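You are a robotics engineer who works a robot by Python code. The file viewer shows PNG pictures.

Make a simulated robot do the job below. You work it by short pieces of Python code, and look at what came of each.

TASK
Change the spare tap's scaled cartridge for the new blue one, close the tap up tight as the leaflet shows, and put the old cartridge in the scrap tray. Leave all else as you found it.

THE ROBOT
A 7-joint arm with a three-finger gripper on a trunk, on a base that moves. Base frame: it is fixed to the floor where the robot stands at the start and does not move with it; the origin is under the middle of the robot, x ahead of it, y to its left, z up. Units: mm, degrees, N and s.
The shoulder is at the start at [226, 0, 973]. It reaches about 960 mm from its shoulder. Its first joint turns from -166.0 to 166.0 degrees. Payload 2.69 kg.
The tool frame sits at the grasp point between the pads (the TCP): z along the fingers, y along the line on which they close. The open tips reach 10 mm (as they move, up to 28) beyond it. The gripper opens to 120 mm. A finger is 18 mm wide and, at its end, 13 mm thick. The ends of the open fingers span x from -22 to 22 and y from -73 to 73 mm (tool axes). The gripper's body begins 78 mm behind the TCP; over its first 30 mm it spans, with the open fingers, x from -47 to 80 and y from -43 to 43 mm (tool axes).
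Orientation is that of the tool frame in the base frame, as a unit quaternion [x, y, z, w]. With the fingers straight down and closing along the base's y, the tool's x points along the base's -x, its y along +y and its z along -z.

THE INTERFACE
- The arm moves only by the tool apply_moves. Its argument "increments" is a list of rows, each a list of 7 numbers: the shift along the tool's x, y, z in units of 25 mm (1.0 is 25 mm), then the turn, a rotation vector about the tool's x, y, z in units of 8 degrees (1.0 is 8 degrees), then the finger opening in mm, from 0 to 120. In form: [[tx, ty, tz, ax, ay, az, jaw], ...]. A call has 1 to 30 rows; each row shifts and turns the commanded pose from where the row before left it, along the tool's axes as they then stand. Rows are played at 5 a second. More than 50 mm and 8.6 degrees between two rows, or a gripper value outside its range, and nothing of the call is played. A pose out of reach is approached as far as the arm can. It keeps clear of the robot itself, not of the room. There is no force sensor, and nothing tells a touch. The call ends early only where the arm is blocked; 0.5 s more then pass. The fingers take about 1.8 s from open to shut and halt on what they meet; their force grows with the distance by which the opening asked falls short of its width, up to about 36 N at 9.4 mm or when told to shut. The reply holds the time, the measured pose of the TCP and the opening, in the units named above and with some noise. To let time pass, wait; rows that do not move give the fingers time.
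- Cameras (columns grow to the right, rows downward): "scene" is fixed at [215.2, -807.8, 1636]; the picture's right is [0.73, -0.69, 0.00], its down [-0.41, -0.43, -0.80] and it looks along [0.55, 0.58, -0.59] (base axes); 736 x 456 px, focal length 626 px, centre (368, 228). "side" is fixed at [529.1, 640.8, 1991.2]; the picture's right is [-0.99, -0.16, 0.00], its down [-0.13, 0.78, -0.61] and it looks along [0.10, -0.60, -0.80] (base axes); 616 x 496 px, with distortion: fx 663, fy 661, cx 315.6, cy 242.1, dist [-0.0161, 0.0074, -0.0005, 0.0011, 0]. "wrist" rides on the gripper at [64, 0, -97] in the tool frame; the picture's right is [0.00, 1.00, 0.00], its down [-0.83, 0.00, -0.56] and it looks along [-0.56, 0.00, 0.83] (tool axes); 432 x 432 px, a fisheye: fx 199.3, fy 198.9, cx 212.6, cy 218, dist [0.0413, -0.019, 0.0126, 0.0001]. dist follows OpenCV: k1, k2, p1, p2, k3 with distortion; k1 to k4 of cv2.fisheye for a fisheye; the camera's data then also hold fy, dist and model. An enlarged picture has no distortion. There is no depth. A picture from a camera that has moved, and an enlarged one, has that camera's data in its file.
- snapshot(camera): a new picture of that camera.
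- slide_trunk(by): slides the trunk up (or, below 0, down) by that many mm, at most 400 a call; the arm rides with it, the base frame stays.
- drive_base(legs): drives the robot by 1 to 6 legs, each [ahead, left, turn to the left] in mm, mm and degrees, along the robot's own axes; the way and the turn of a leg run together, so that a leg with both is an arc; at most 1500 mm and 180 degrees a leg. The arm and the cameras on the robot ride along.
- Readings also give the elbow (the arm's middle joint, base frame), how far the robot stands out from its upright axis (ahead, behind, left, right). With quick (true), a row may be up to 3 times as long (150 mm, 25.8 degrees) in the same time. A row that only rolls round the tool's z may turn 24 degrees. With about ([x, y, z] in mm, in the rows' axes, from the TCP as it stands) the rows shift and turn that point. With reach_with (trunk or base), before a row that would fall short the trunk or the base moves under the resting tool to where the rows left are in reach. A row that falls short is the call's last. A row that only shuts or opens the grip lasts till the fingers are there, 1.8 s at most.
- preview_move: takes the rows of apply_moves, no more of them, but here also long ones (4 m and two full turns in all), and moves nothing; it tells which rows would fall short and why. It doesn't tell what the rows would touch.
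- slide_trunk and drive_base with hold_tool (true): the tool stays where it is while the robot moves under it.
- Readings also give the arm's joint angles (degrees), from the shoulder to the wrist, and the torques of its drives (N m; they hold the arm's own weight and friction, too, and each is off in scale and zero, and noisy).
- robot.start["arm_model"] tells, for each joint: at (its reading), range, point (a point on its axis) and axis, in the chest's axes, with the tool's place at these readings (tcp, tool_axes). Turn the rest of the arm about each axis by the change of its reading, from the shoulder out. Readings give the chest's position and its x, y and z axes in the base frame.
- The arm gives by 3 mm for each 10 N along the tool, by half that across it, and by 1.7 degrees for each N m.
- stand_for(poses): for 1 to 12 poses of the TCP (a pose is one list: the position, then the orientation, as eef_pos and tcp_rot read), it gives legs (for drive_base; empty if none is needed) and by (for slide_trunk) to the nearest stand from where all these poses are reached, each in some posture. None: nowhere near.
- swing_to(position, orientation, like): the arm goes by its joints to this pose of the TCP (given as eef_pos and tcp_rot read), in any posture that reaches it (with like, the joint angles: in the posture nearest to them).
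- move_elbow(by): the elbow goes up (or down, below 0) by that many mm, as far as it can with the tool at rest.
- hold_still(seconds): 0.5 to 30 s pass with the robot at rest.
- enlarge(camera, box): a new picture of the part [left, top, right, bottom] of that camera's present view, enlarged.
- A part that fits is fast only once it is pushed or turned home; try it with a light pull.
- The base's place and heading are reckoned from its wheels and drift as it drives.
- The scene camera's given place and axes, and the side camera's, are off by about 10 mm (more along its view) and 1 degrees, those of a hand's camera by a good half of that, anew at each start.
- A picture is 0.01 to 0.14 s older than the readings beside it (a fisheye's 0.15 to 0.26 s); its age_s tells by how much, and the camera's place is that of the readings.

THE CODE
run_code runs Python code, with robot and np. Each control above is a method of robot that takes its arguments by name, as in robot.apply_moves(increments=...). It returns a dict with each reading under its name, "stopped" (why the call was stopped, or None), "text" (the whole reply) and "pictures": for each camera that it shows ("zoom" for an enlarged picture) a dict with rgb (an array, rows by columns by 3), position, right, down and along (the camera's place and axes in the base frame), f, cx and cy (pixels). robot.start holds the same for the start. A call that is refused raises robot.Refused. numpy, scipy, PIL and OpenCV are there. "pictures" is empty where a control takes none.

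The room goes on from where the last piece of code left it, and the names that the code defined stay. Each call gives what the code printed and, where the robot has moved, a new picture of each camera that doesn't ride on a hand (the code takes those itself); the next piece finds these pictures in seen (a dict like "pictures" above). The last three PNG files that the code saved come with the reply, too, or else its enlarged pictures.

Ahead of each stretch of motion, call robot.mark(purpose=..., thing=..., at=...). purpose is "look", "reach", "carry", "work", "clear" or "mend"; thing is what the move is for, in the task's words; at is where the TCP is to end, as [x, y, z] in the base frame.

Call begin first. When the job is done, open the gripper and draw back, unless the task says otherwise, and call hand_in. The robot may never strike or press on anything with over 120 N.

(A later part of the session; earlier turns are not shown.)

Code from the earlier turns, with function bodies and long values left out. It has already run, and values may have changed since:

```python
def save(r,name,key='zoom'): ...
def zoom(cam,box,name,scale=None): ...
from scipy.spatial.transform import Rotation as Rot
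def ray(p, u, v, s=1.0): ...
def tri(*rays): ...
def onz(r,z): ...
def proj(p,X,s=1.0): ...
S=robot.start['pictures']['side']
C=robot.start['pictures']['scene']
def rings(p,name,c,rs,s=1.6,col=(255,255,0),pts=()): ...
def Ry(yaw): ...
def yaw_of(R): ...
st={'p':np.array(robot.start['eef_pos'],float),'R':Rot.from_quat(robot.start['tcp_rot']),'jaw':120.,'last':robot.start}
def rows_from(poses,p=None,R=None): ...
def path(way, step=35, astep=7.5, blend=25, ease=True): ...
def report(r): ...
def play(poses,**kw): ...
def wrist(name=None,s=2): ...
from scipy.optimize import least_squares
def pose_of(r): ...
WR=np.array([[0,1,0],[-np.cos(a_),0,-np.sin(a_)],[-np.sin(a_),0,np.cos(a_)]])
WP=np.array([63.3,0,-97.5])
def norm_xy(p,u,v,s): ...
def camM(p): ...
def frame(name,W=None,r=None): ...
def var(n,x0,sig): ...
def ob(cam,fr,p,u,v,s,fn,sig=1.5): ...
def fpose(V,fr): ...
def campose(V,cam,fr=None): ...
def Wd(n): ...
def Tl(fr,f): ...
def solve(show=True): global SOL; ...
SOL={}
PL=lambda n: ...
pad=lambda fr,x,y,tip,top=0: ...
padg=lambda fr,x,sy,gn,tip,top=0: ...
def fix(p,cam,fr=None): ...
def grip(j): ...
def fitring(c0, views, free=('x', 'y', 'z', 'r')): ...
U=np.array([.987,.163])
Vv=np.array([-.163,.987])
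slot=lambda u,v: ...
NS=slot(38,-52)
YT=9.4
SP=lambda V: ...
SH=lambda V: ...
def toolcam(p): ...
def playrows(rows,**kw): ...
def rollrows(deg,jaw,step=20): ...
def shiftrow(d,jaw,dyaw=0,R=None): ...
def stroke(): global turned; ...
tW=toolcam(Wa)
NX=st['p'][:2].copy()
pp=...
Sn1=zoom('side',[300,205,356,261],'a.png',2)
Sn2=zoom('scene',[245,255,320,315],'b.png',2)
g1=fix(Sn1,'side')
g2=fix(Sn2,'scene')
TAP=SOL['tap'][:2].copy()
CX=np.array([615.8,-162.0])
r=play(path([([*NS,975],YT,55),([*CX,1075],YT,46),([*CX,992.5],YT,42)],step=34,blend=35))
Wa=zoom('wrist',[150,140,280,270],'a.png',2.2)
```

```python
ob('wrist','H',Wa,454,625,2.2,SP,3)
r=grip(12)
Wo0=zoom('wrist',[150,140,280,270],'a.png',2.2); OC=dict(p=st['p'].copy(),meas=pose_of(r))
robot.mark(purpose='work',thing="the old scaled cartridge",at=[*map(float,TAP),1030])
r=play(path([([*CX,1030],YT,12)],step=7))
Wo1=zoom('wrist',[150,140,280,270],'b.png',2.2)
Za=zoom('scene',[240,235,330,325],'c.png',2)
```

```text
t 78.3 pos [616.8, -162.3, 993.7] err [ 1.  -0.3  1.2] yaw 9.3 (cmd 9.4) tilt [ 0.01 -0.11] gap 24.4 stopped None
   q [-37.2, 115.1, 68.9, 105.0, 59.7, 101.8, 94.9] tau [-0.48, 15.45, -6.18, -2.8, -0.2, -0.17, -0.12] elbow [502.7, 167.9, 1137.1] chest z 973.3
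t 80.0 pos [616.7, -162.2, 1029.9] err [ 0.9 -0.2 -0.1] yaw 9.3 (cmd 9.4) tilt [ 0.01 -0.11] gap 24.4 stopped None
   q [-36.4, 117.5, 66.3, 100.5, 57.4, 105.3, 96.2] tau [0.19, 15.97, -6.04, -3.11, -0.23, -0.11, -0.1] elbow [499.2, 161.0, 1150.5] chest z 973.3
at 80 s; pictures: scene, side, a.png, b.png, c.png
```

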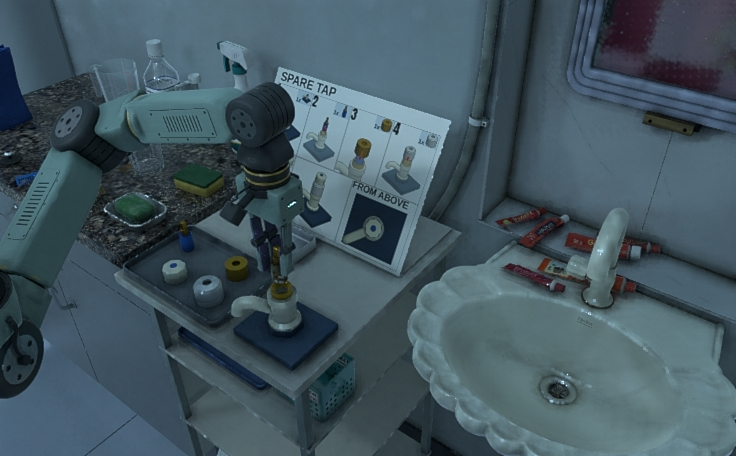

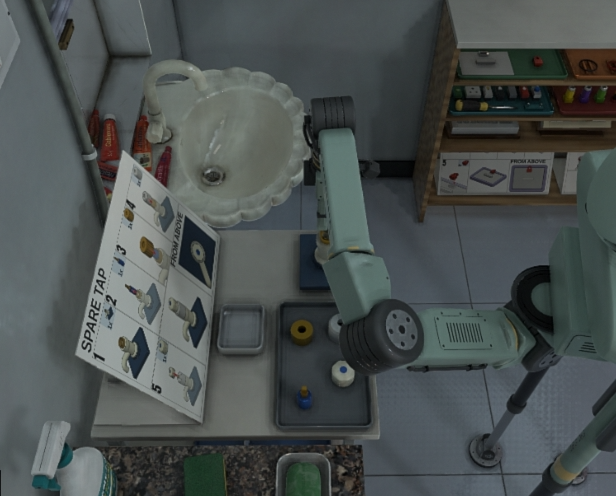

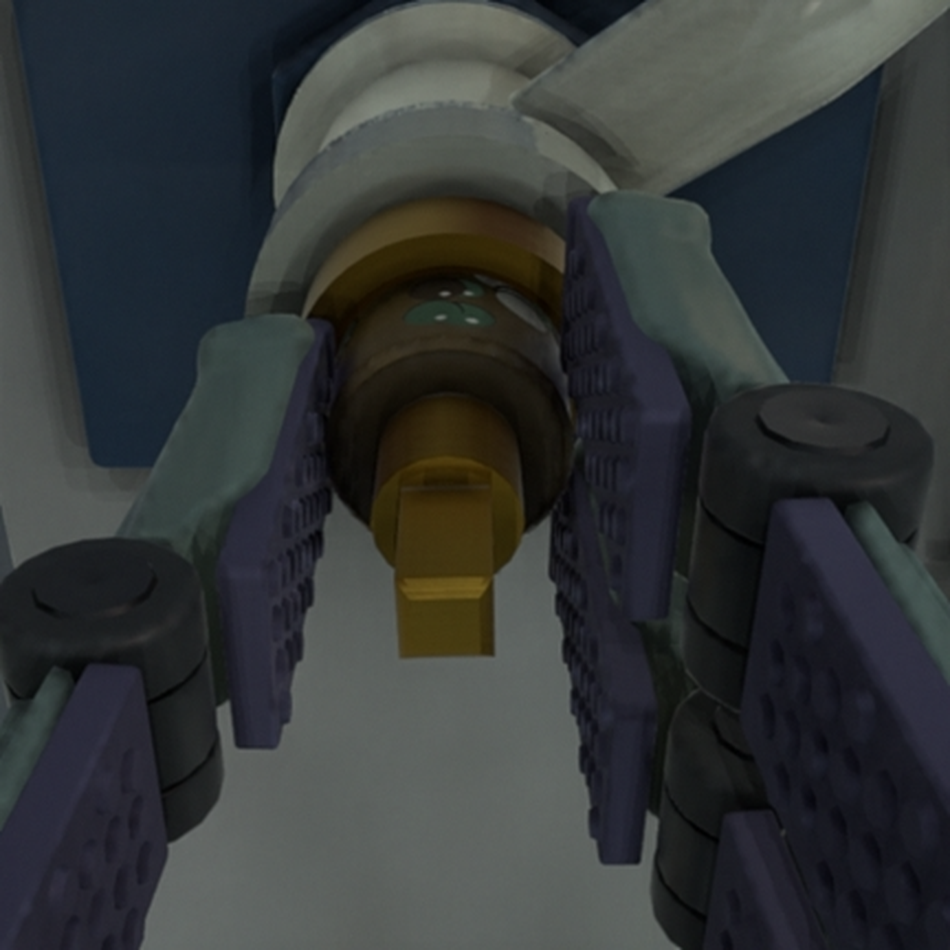

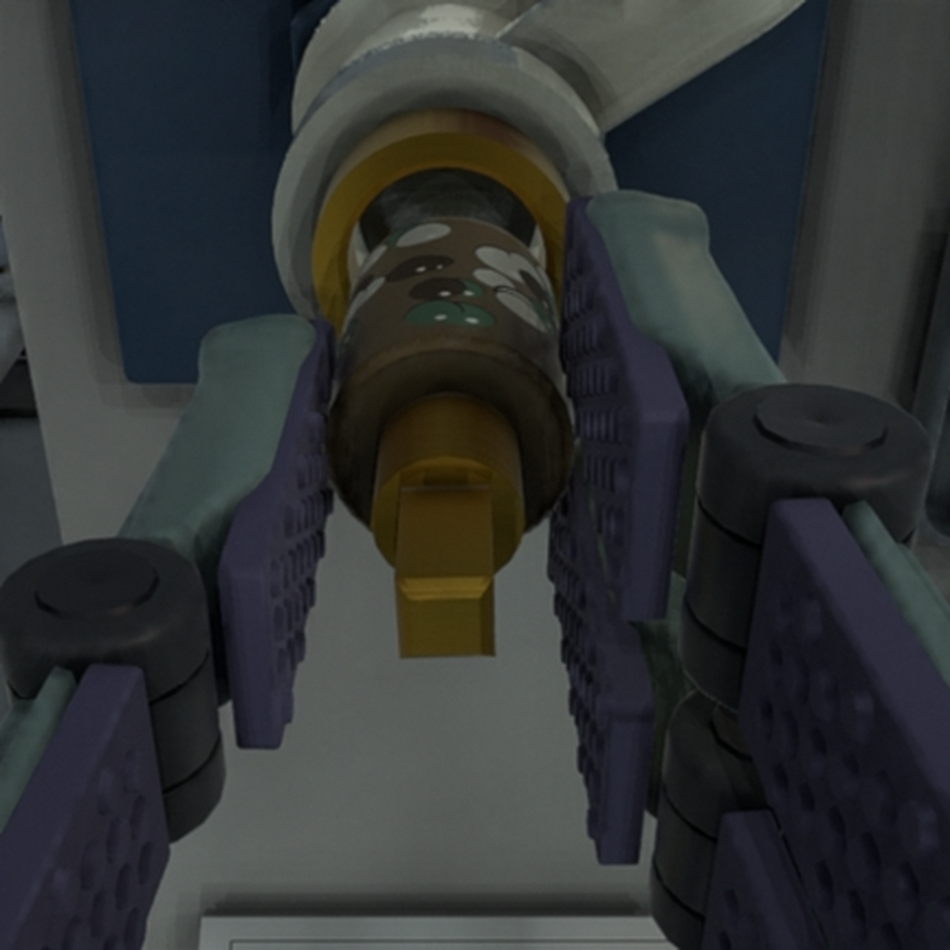

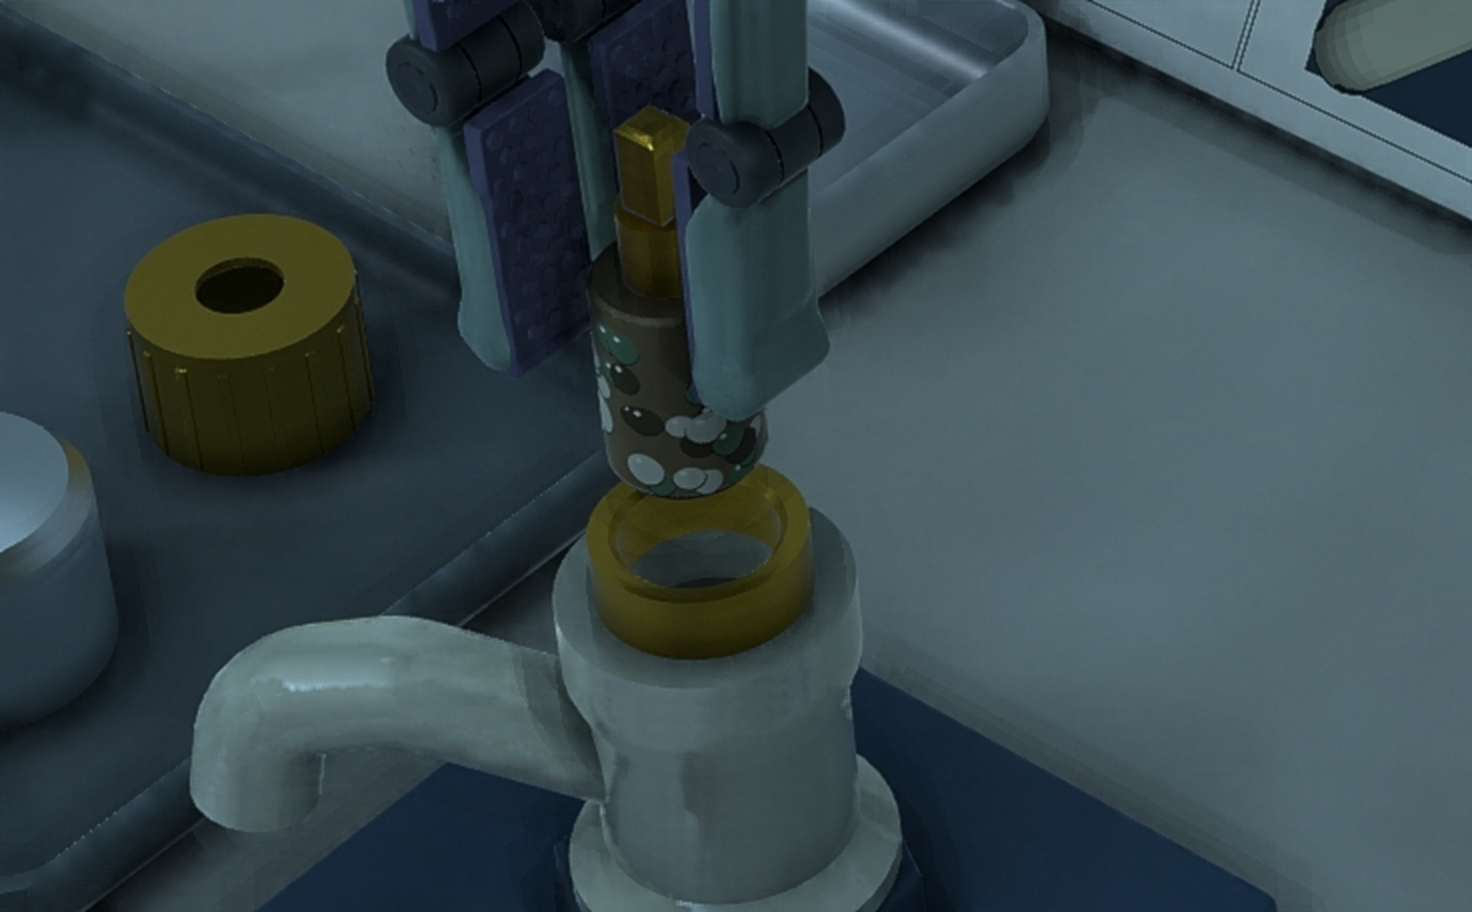

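```python
Zo=Za
fS=fix(S,'side'); fC=fix(C,'scene')
print([onz(ray(fS,*uv),882) for uv in [(218,305),(265,305),(264,349),(217,349)]])
SC=np.array([754.,23.])
robot.mark(purpose='carry',thing="the old scaled cartridge",at=[*map(float,SC),914.5])
pp=path([([*CX,1040],YT,12),([*SC,1005],YT,12),([*SC,922],YT,12)],step=34,blend=40)+[(np.array([*SC,917]),Ry(YT),12),(np.array([*SC,914.5]),Ry(YT),12)]
r=play(pp)
Wa=zoom('wrist',[130,110,300,280],'a.png',2.2)
Za=zoom('scene',[240,195,330,275],'b.png',2)
Sb=zoom('side',[300,205,356,261],'c.png',2)
```

```text
[array([811.4, -12.8, 882. ]), array([720.7, -27.6, 882. ]), array([702.9,  67. , 882. ]), array([789.6,  81.2, 882. ])]
t 82.9 pos [755.6, 23.0, 916.4] err [1.6 0.  1.9] yaw 9.4 (cmd 9.4) tilt [ 0.01 -0.11] gap 24.4 stopped None
   q [-49.5, 105.3, 79.0, 90.1, 74.4, 100.5, 127.2] tau [-0.83, 19.66, -6.64, -0.97, -0.15, -0.17, -0.11] elbow [473.5, 239.9, 1072.0] chest z 973.8
at 83 s; pictures: scene, side, a.png, b.png, c.png
```

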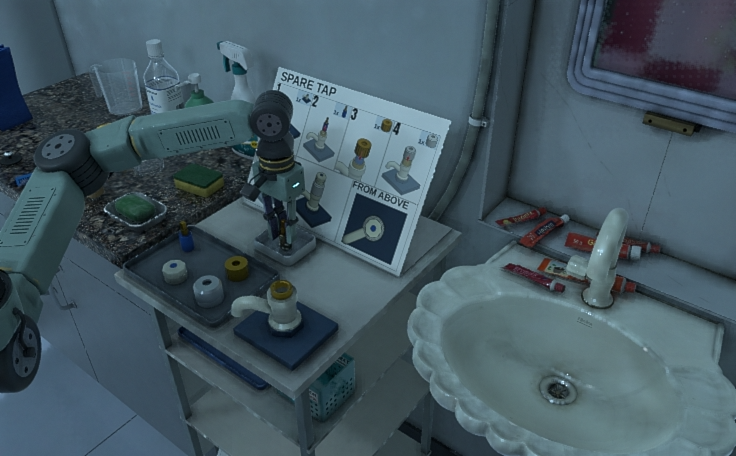

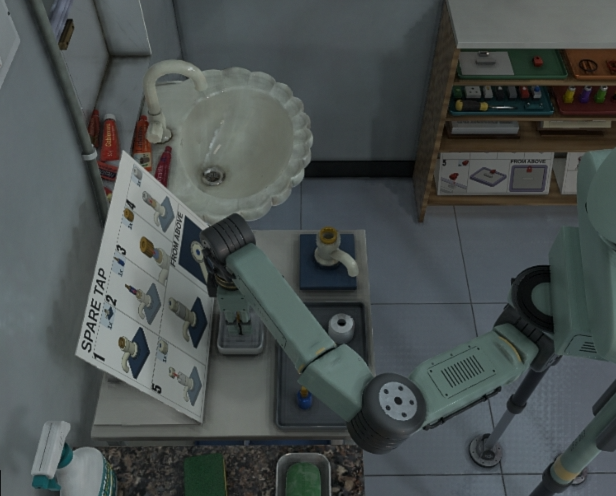

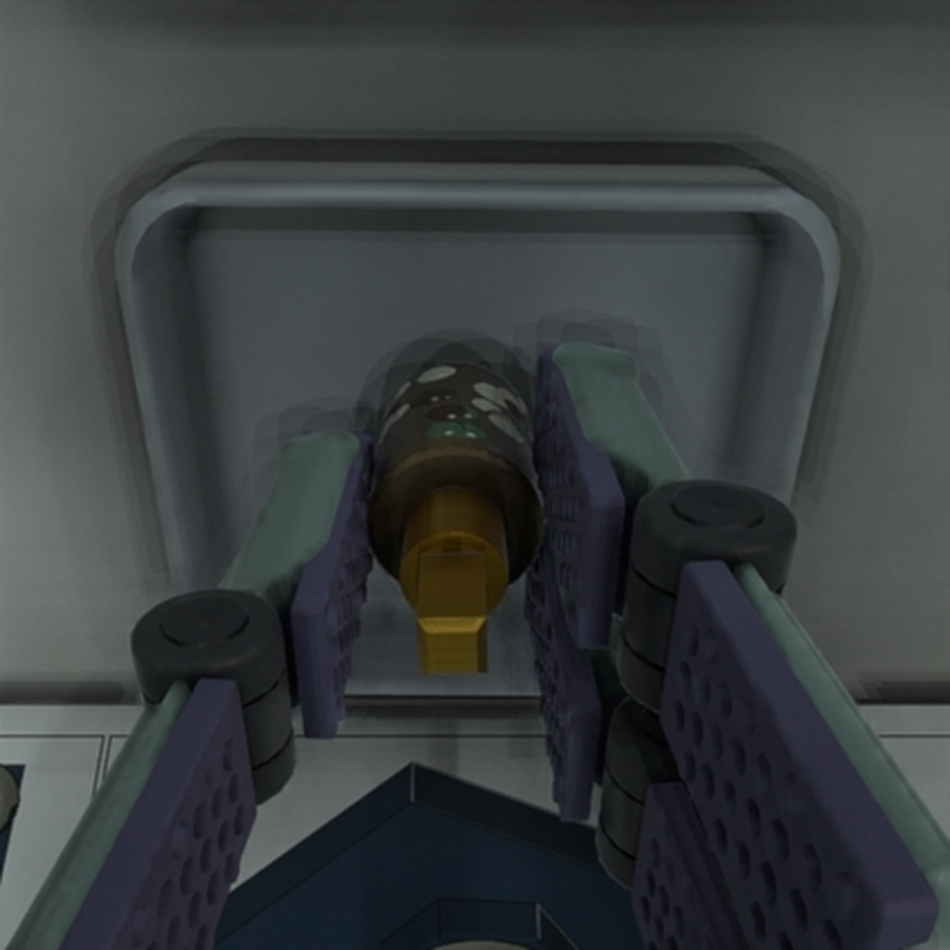

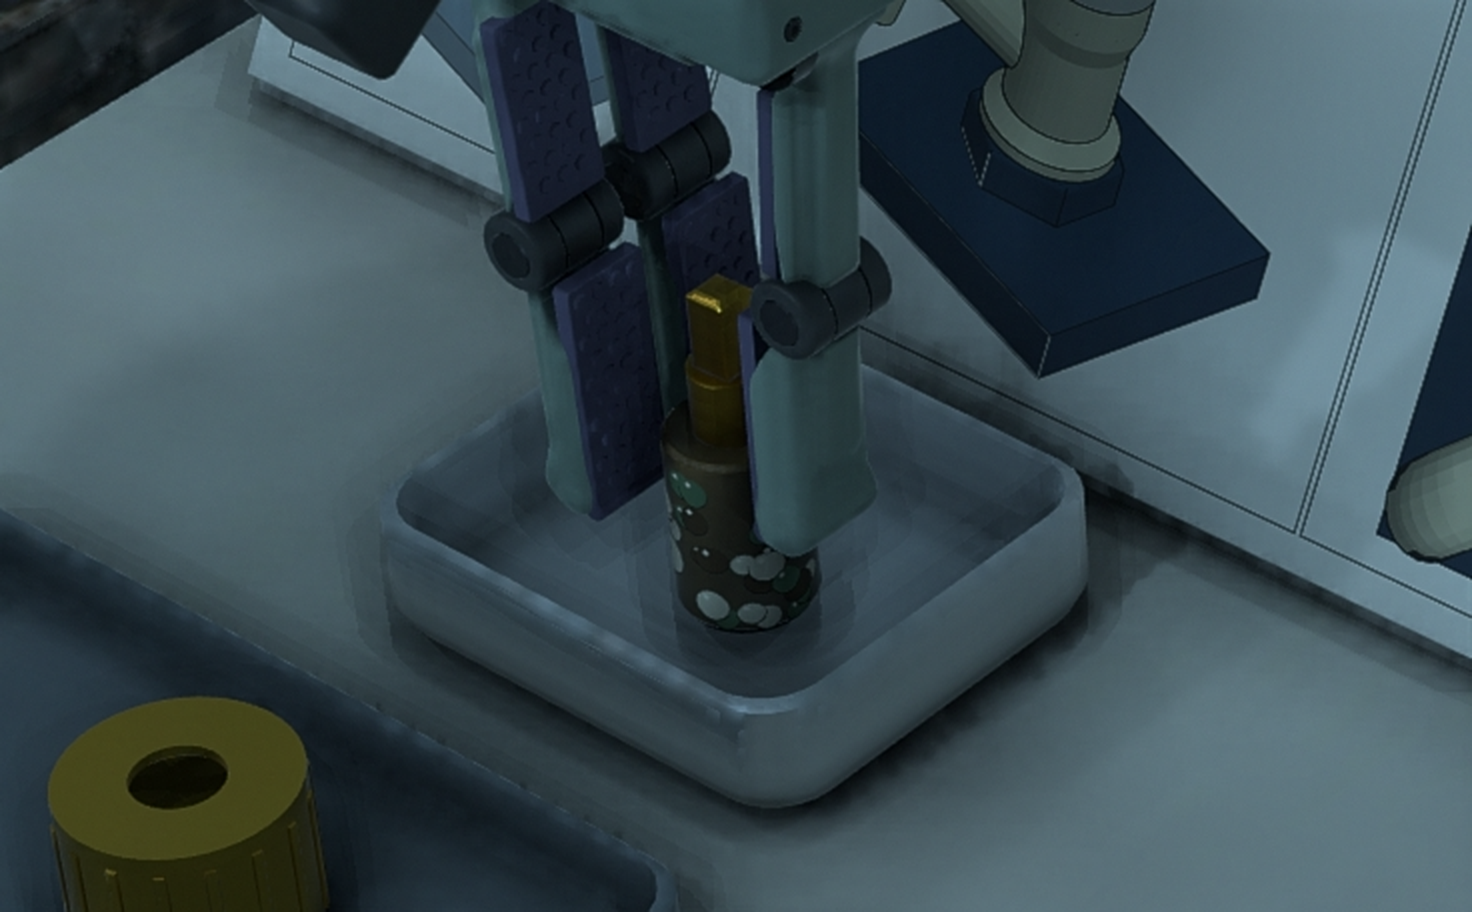

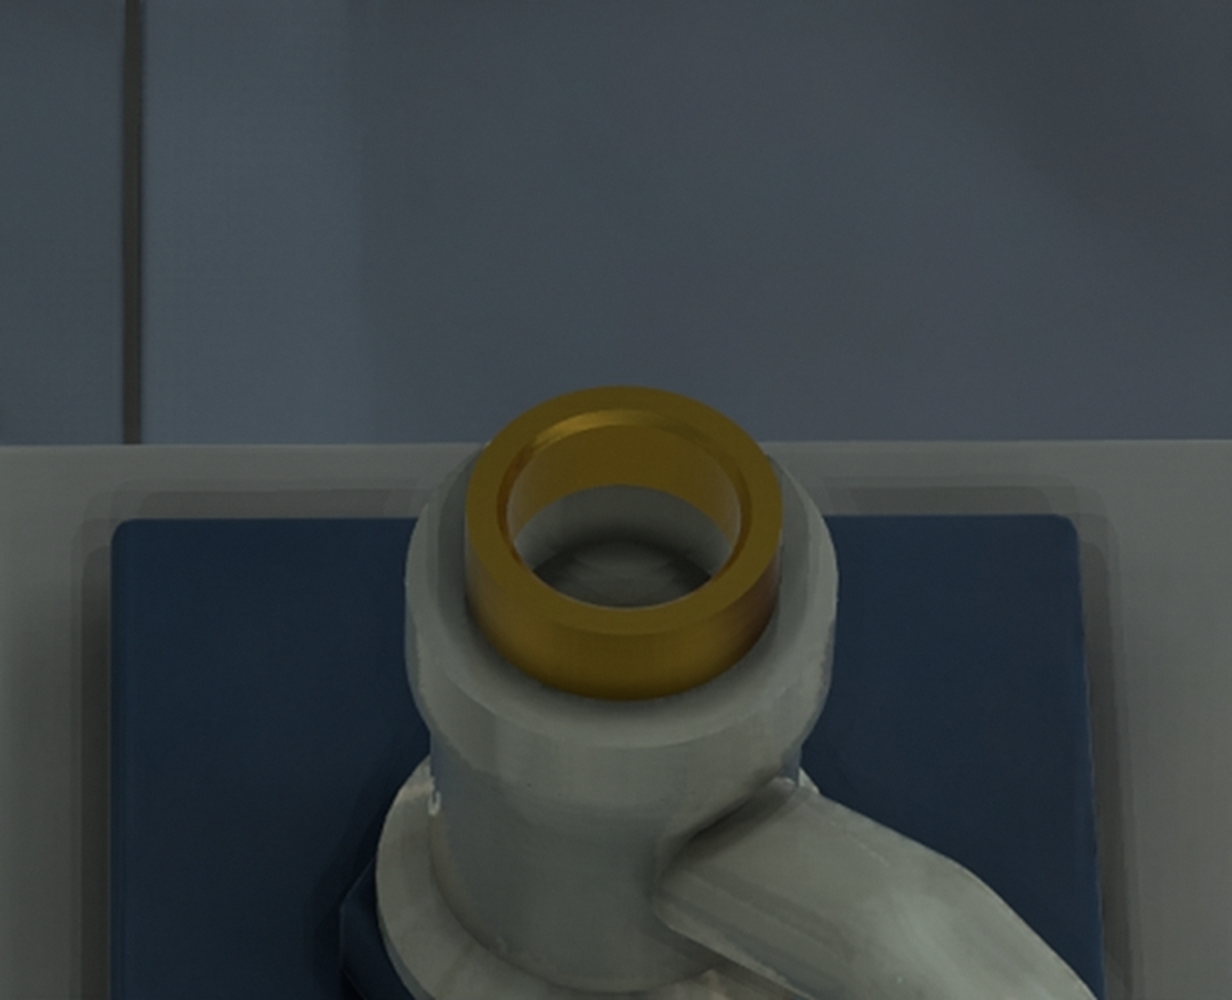

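```python
robot.mark(purpose='clear',thing="the old scaled cartridge",at=[*map(float,SC),990])
r=play([(np.array([*SC,913.5]),Ry(YT),12),(np.array([*SC,913.5]),Ry(YT),42)])
Wa=zoom('wrist',[130,110,300,280],'a.png',2.2)
Zc2=zoom('scene',[160,210,220,265],'b.png',1.6)
Z42=zoom('side',[265,365,345,430],'c.png',1.6)
```

```text
t 83.6 pos [754.7, 23.0, 914.2] err [0.7 0.  0.7] yaw 9.4 (cmd 9.4) tilt [ 0.12 -0.1 ] gap 42.0 stopped None
   q [-49.7, 105.2, 79.1, 90.3, 74.5, 100.3, 127.1] tau [-0.14, 20.39, -6.93, -1.55, -0.21, -0.11, -0.1] elbow [475.4, 242.2, 1074.9] chest z 973.8
at 84 s; pictures: scene, side, a.png, b.png, c.png
```

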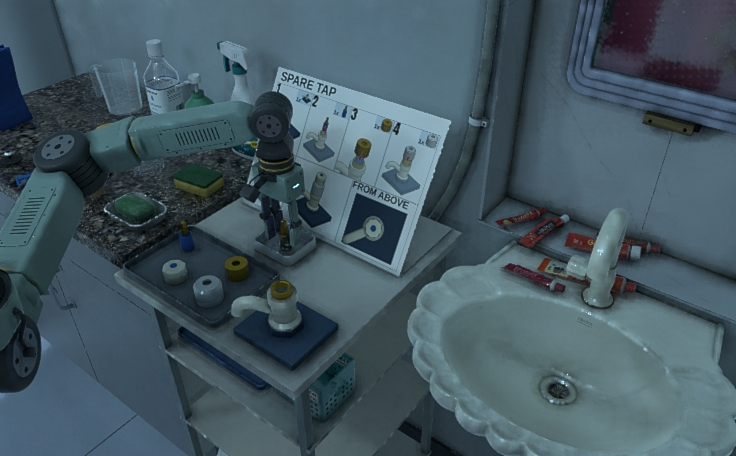

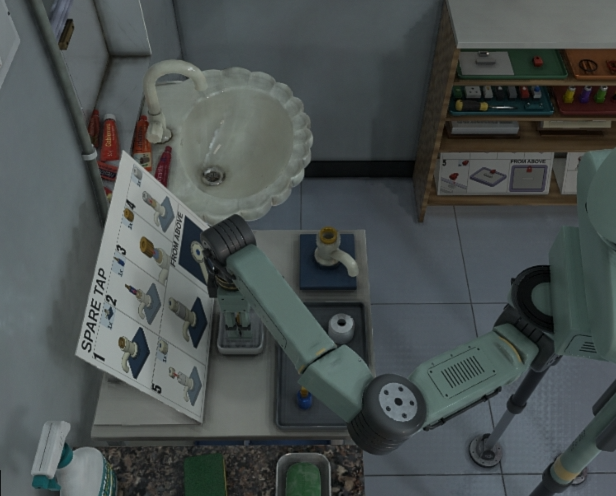

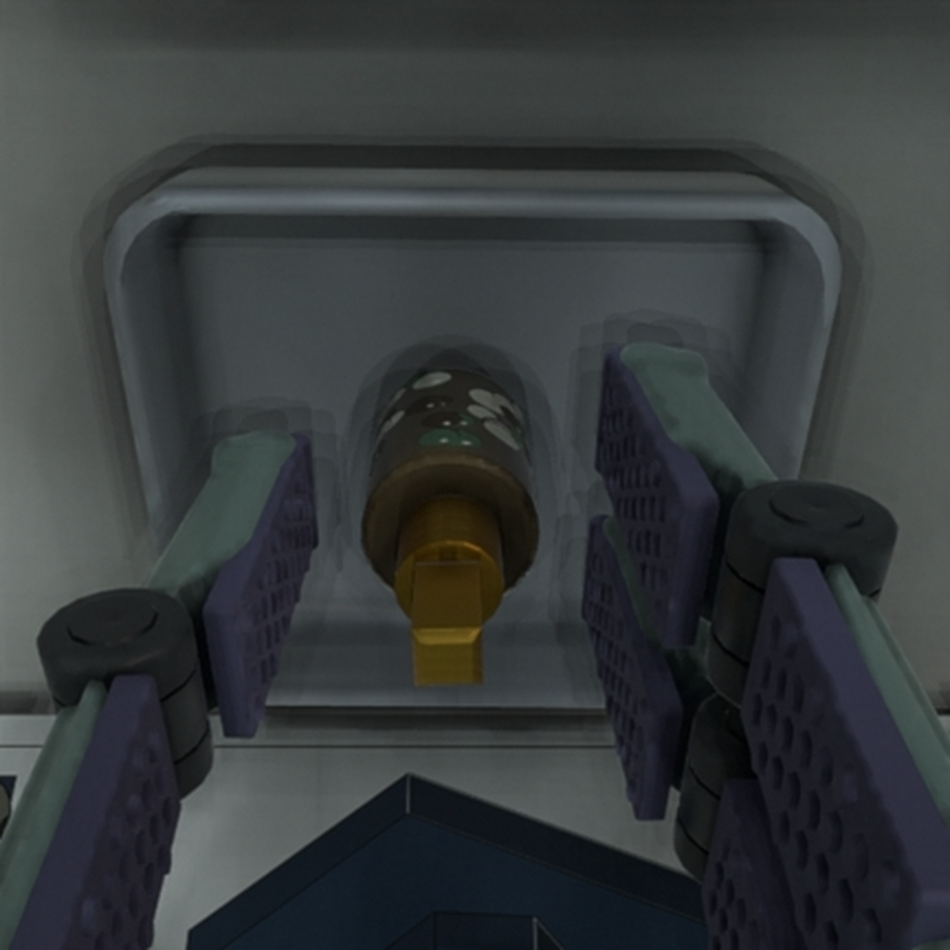

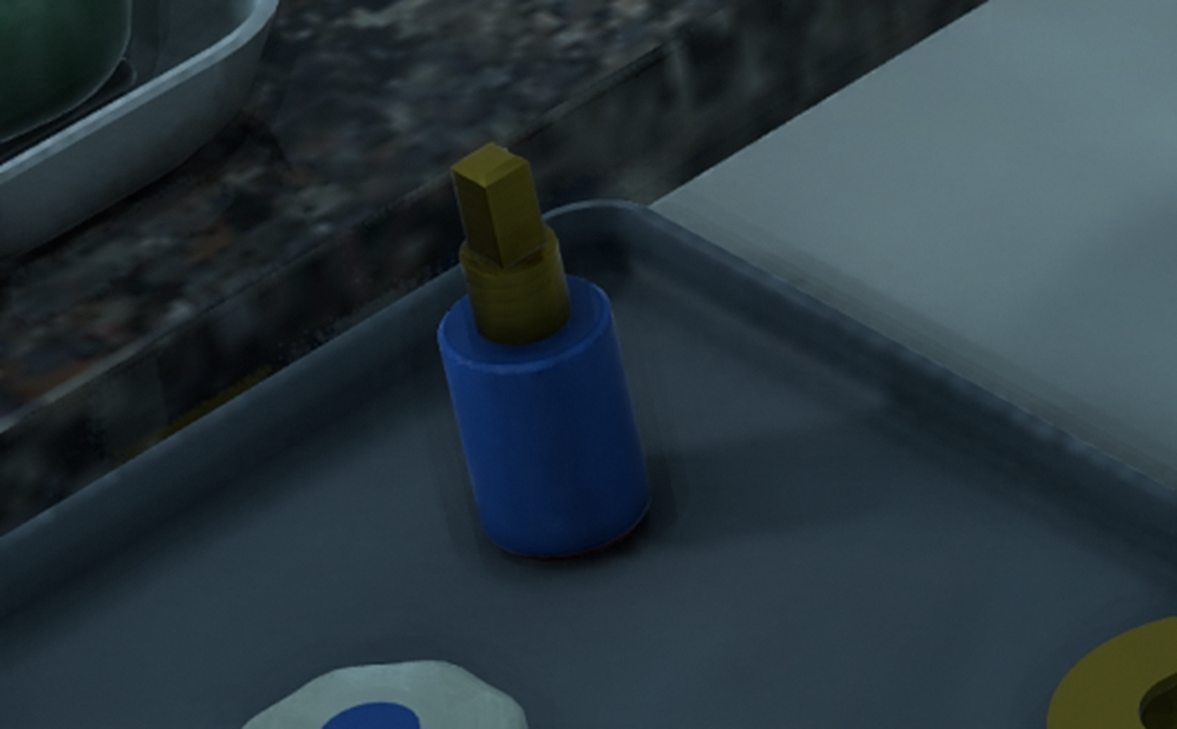

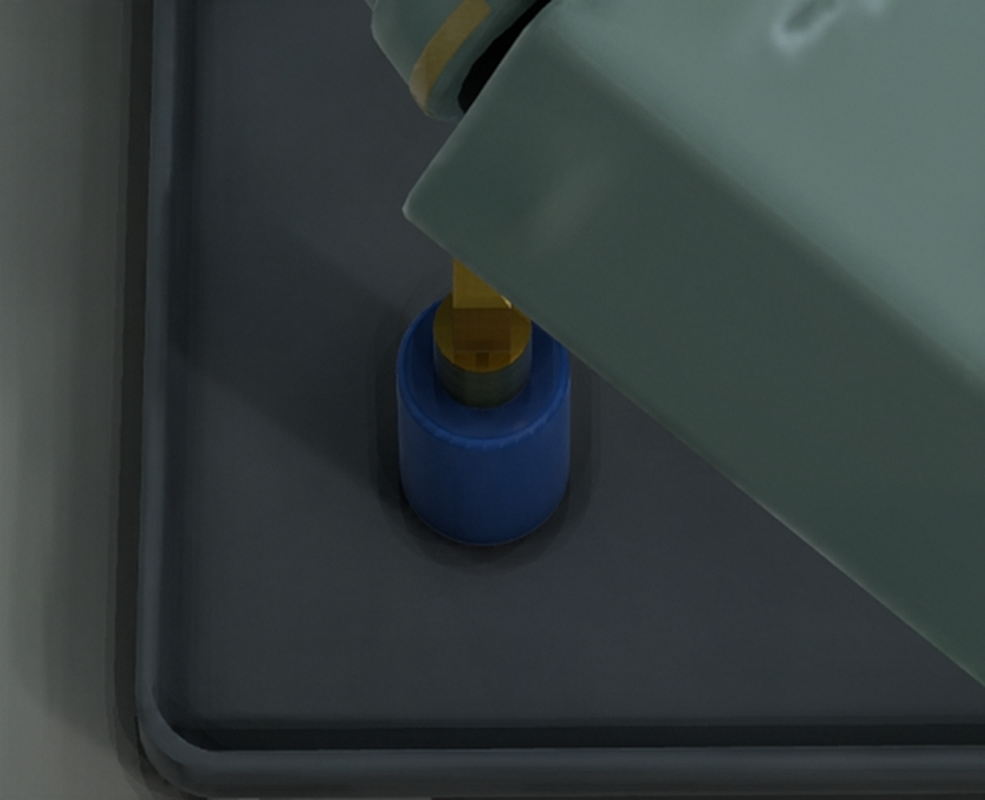

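```python
X,e=tri(ray(fix(Zc2,'scene'),491,164,1.6),ray(fix(Z42,'side'),482,281,1.6)); print(X,e)
NC=X[:2]+np.array([-1.2,0.4])
robot.mark(purpose='reach',thing="the new blue cartridge",at=[*map(float,X[:2]),914])
r=play(path([([*SC,995],YT,42),([*NC,1000],YT,46),([*NC,914],YT,44)],step=32,blend=32))
Wa=zoom('wrist',[150,140,280,270],'a.png',2.2); frame('I',Wa)
Za=zoom('scene',[150,195,225,265],'b.png',2)
```

```text
[611.8 152.3 927.6] [0.0, 0.0]
t 86.7 pos [612.4, 151.4, 914.0] err [ 1.8 -1.3  0. ] yaw 9.4 (cmd 9.4) tilt [-0.11 -0.01] gap 44.7 stopped None
   q [-81.0, 103.5, 71.0, 114.2, 69.6, 101.3, 133.2] tau [-0.75, 16.38, -6.8, -1.77, -0.19, -0.17, -0.1] elbow [314.0, 339.2, 1067.4] chest z 973.7
frame I reading [612.4 151.4 914. ] 9.4 cam [610.3 150.9 915. ] 9.71 [-0.11  0.2 ]
at 87 s; pictures: scene, side, a.png, b.png
```

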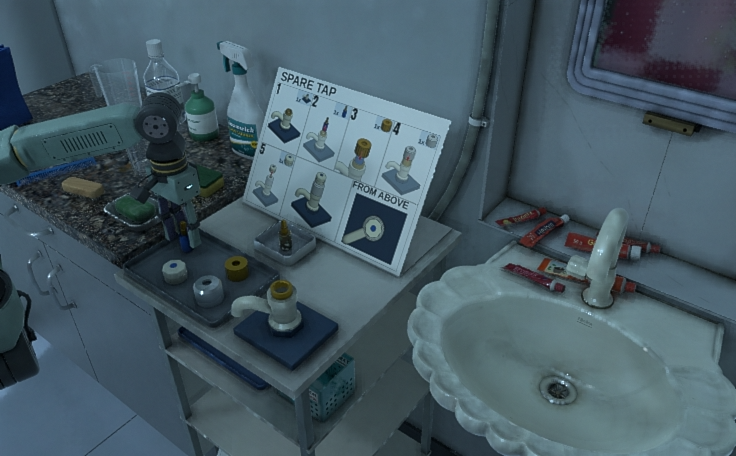

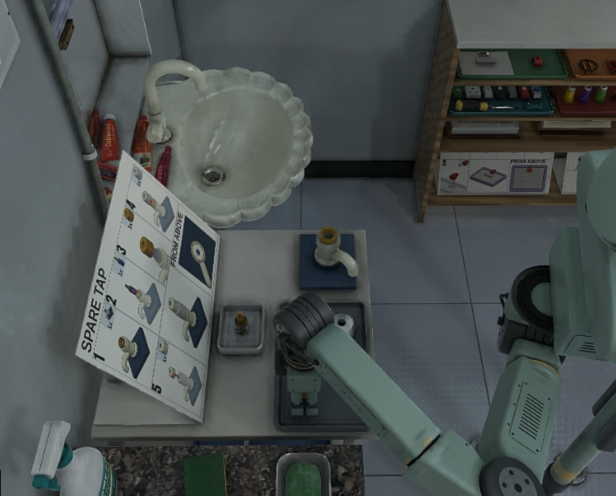

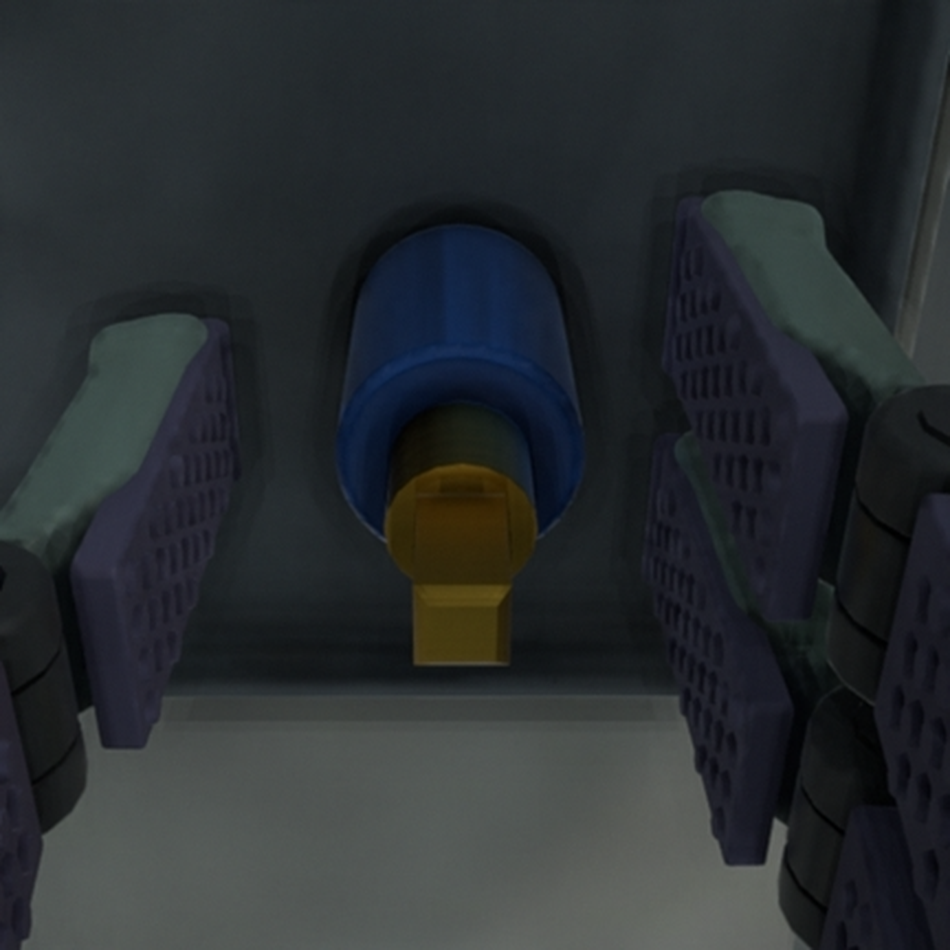

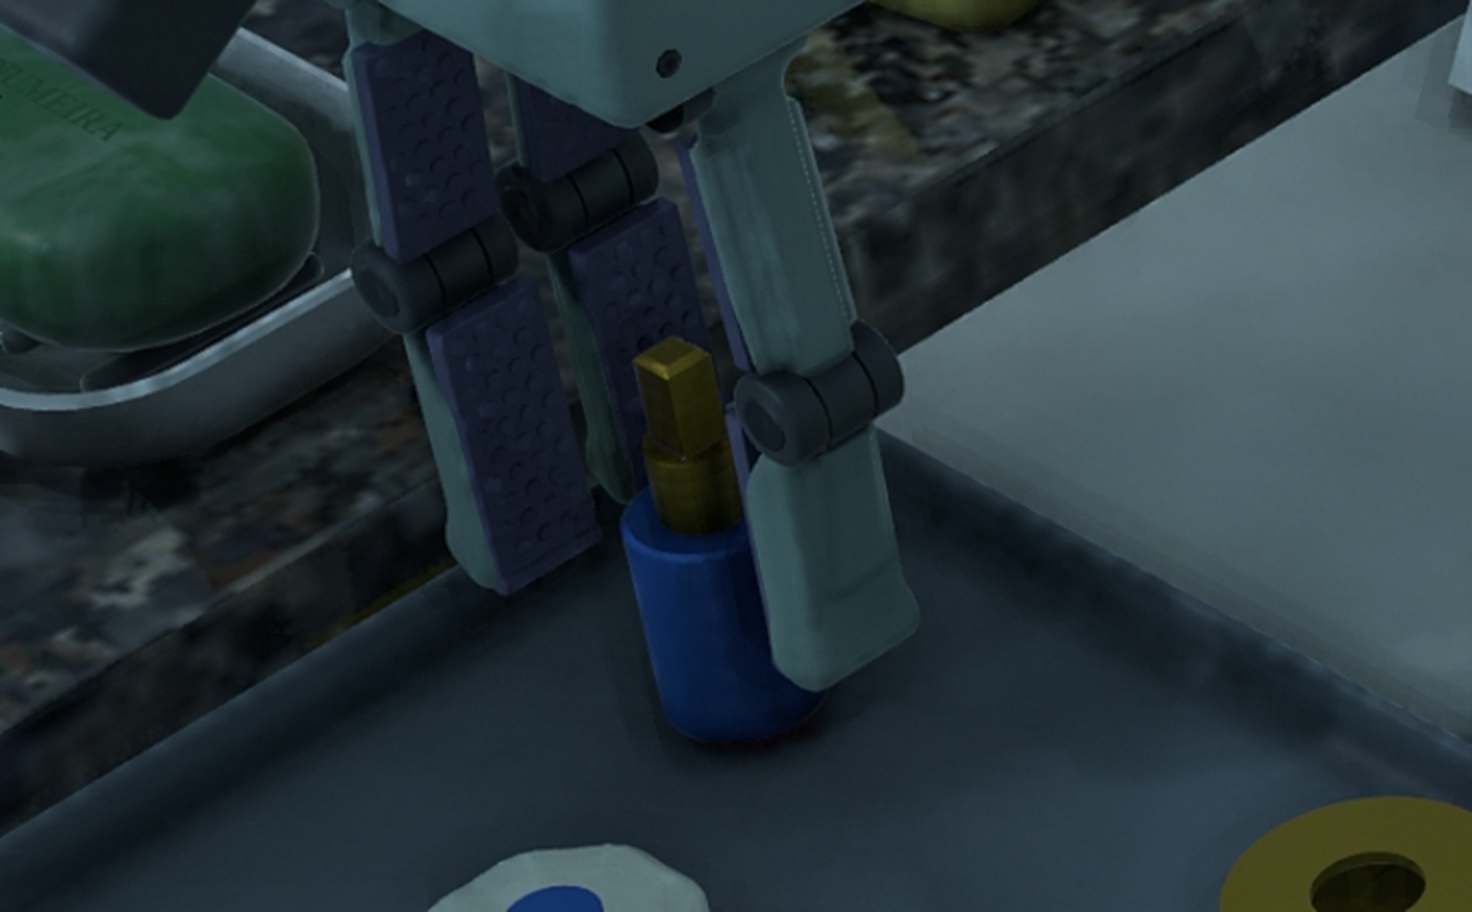

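```python
NC2=NC+1.1*Vv+0.3*U
r=play([(np.array([*NC2,914.3]),Ry(YT),44),(np.array([*NC2,914.3]),Ry(YT),12)])
Wc0=zoom('wrist',[150,140,280,270],'a.png',2.2)
robot.mark(purpose='carry',thing="the new blue cartridge",at=[*map(float,TAP),992.5])
r=play(path([([*NC2,1000],YT,12),([*CX,1075],YT,12),([*CX,1020],YT,12)],step=34,blend=35))
Wc1=zoom('wrist',[150,140,280,270],'b.png',2.2)
Za=zoom('scene',[245,255,320,315],'c.png',2)
```

```text
t 87.8 pos [611.9, 153.5, 915.8] err [ 1.2 -0.3  1.5] yaw 9.4 (cmd 9.4) tilt [-0.11 -0.01] gap 24.5 stopped None
   q [-81.2, 103.5, 70.9, 114.1, 69.6, 101.4, 133.4] tau [-0.11, 16.84, -6.42, -1.72, -0.21, -0.17, -0.12] elbow [313.3, 339.5, 1071.4] chest z 973.6
t 91.3 pos [617.1, -162.7, 1021.7] err [ 1.3 -0.7  1.7] yaw 9.4 (cmd 9.4) tilt [0. 0.] gap 24.5 stopped None
   q [-37.0, 118.5, 68.1, 101.3, 56.8, 103.3, 96.7] tau [0.34, 15.15, -5.89, -3.52, -0.18, -0.2, -0.09] elbow [492.3, 159.5, 1153.8] chest z 971.6
at 91 s; pictures: scene, side, a.png, b.png, c.png
```

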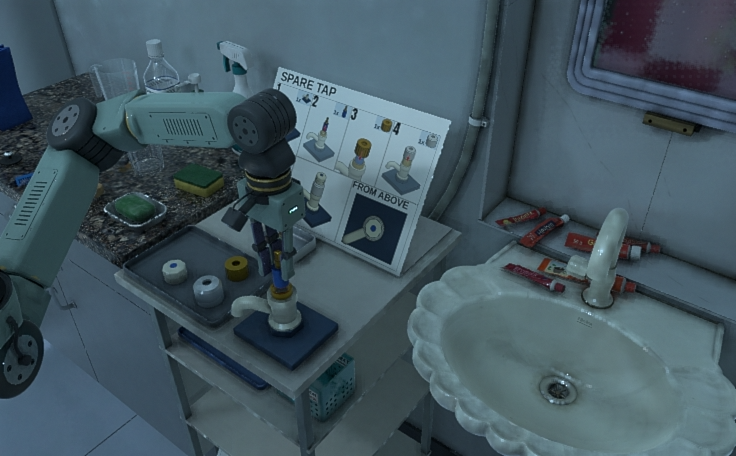

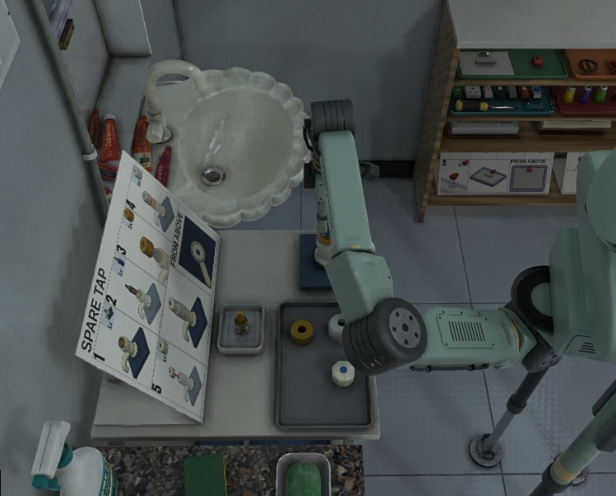

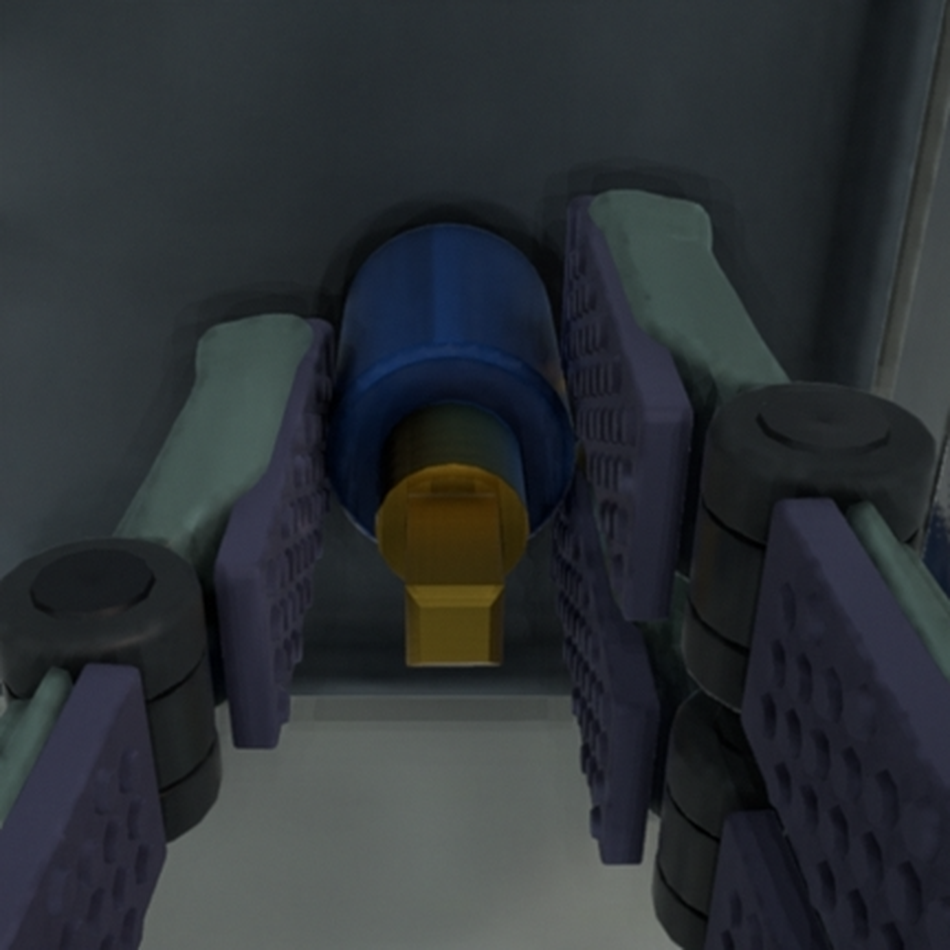

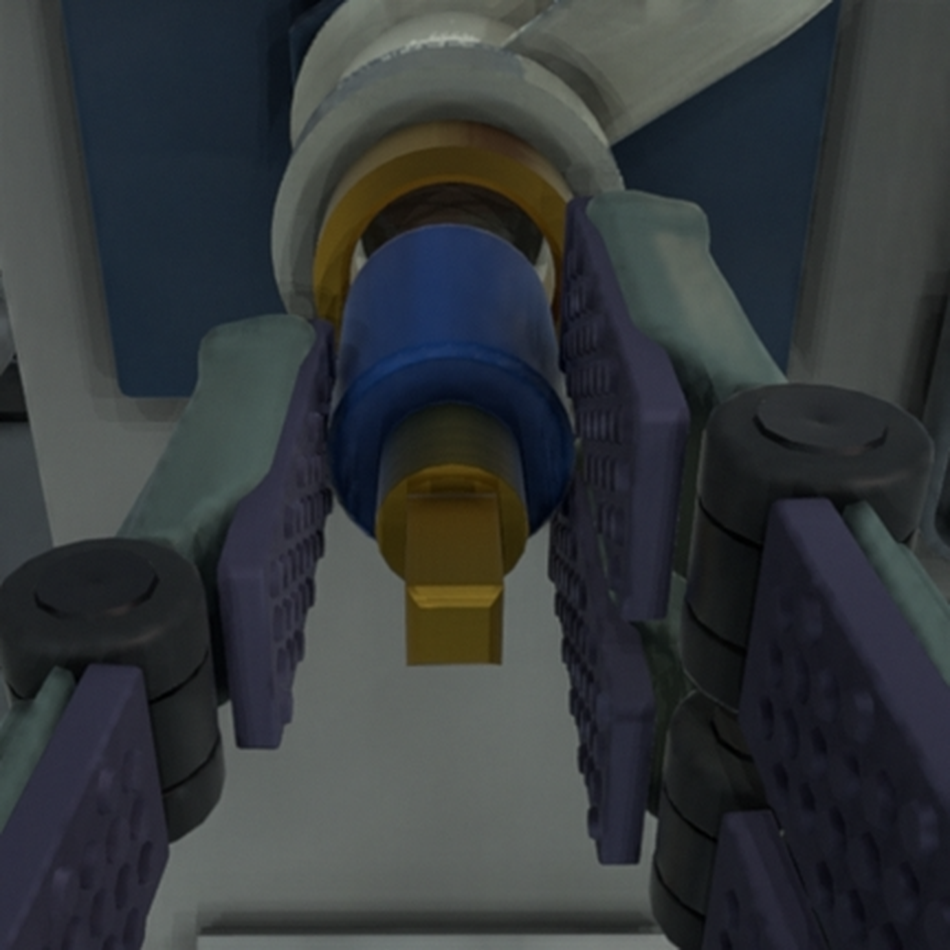

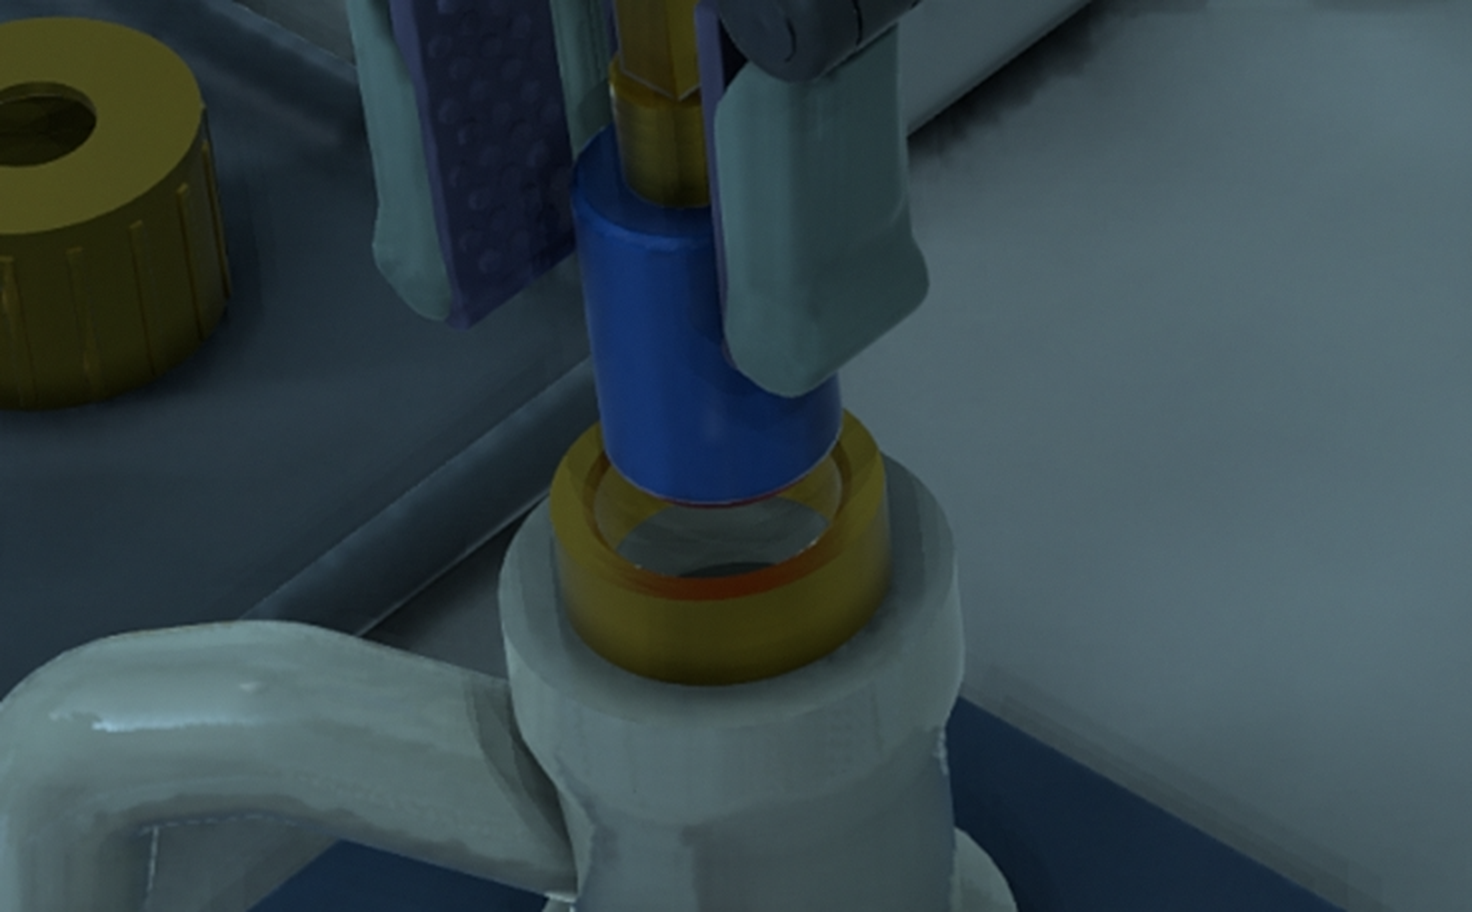

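```python
def wristcam_at(p,pos,R):
    q=dict(p); dr=Rot.from_rotvec(np.radians(SOL['wrist_r'])).as_matrix()
    q['position']=pos+R.apply(WP+SOL['wrist_p']); q['right'],q['down'],q['along']=dr@WR@R.as_matrix().T; return q
def ringres(p,pts,s,c,r):
    o=[]
    for u,v in pts:
        oo,d=ray(p,u,v,s); X=oo+d*(c[2]-oo[2])/d[2]; o.append(np.hypot(*(X[:2]-c[:2]))-r)
    return o
def joint(Wp,ws,fixed_w,held_w,Zp,zs,fixed_s,held_s,x0):
    # fixed_*: list of (pts,z,r) on the tap's axis; held_*: list of (pts,dz,r) on the held part's axis
    sc=fix(Zp,'scene'); R=st['R']
    def res(a):
        tcp=a[:3]; h=a[3:6]; w=wristcam_at(Wp,tcp,R); o=[(tcp[2]-st['p'][2])*0.15]
        for pts,z,r in fixed_w: o+=ringres(w,pts,ws,np.array([*TAPc,z]),r)
        for pts,dz,r in held_w: o+=ringres(w,pts,ws,h+[0,0,dz],r)
        for pts,dz,r in held_s: o+=ringres(sc,pts,zs,h+[0,0,dz],r)
        return o
    s=least_squares(res,np.array([*st['p'],*x0])); print('tcp',s.x[:3].round(2),'held',s.x[3:].round(2),'offset',(s.x[3:5]-TAPc).round(2),'res',np.round(s.fun,2)); return s.x
TAPc=np.array([616.82,-162.0])
x=joint(Wc1,2.2,[([(314,285),(350,198),(455,147),(555,195)],961.8,17.3),([(350,265),(385,205),(455,182),(530,212)],961.8,14.07)],
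  [([(352,280),(390,241),(447,224),(505,241),(543,280)],0,12.4)],Za,2,[],[([(602,440),(640,485),(720,502),(800,478),(842,420)],0,12.4)],[*TAPc,970])
```

```text
tcp [ 616.65 -163.1  1020.22] held [ 617.73 -162.95  970.86] offset [ 0.91 -0.95] res [ 0.03  0.28  0.07  0.64 -0.24 -0.59 -0.12 -0.23 -0.51  0.1  -0.02  0.12
  0.08  0.26  0.06 -0.29 -0.04  0.16  0.13]
at 91 s; pictures: none, as the robot has not moved
```

```python
CX2=CX+np.array([-0.9,0.95])
robot.mark(purpose='work',thing="the new blue cartridge",at=[*map(float,TAP),991])
r=play([(np.array([*CX2,z]),Ry(YT),12) for z in (1017,1013,1009,1004,999,995,992.5,990.7)])
Wa=zoom('wrist',[150,140,280,270],'b.png',2.2)
Za=zoom('scene',[245,255,320,315],'c.png',2)
```

```text
t 93.0 pos [615.6, -163.3, 993.7] err [ 0.7 -2.2  3. ] yaw 9.3 (cmd 9.4) tilt [-0.22 -0.13] gap 24.5 stopped None
   q [-37.7, 116.4, 69.6, 104.8, 58.6, 100.9, 95.7] tau [-1.81, 14.05, -4.76, -2.78, 0.88, 0.19, -0.13] elbow [496.8, 166.1, 1143.4] chest z 971.7
at 93 s; pictures: scene, side, b.png, c.png
```

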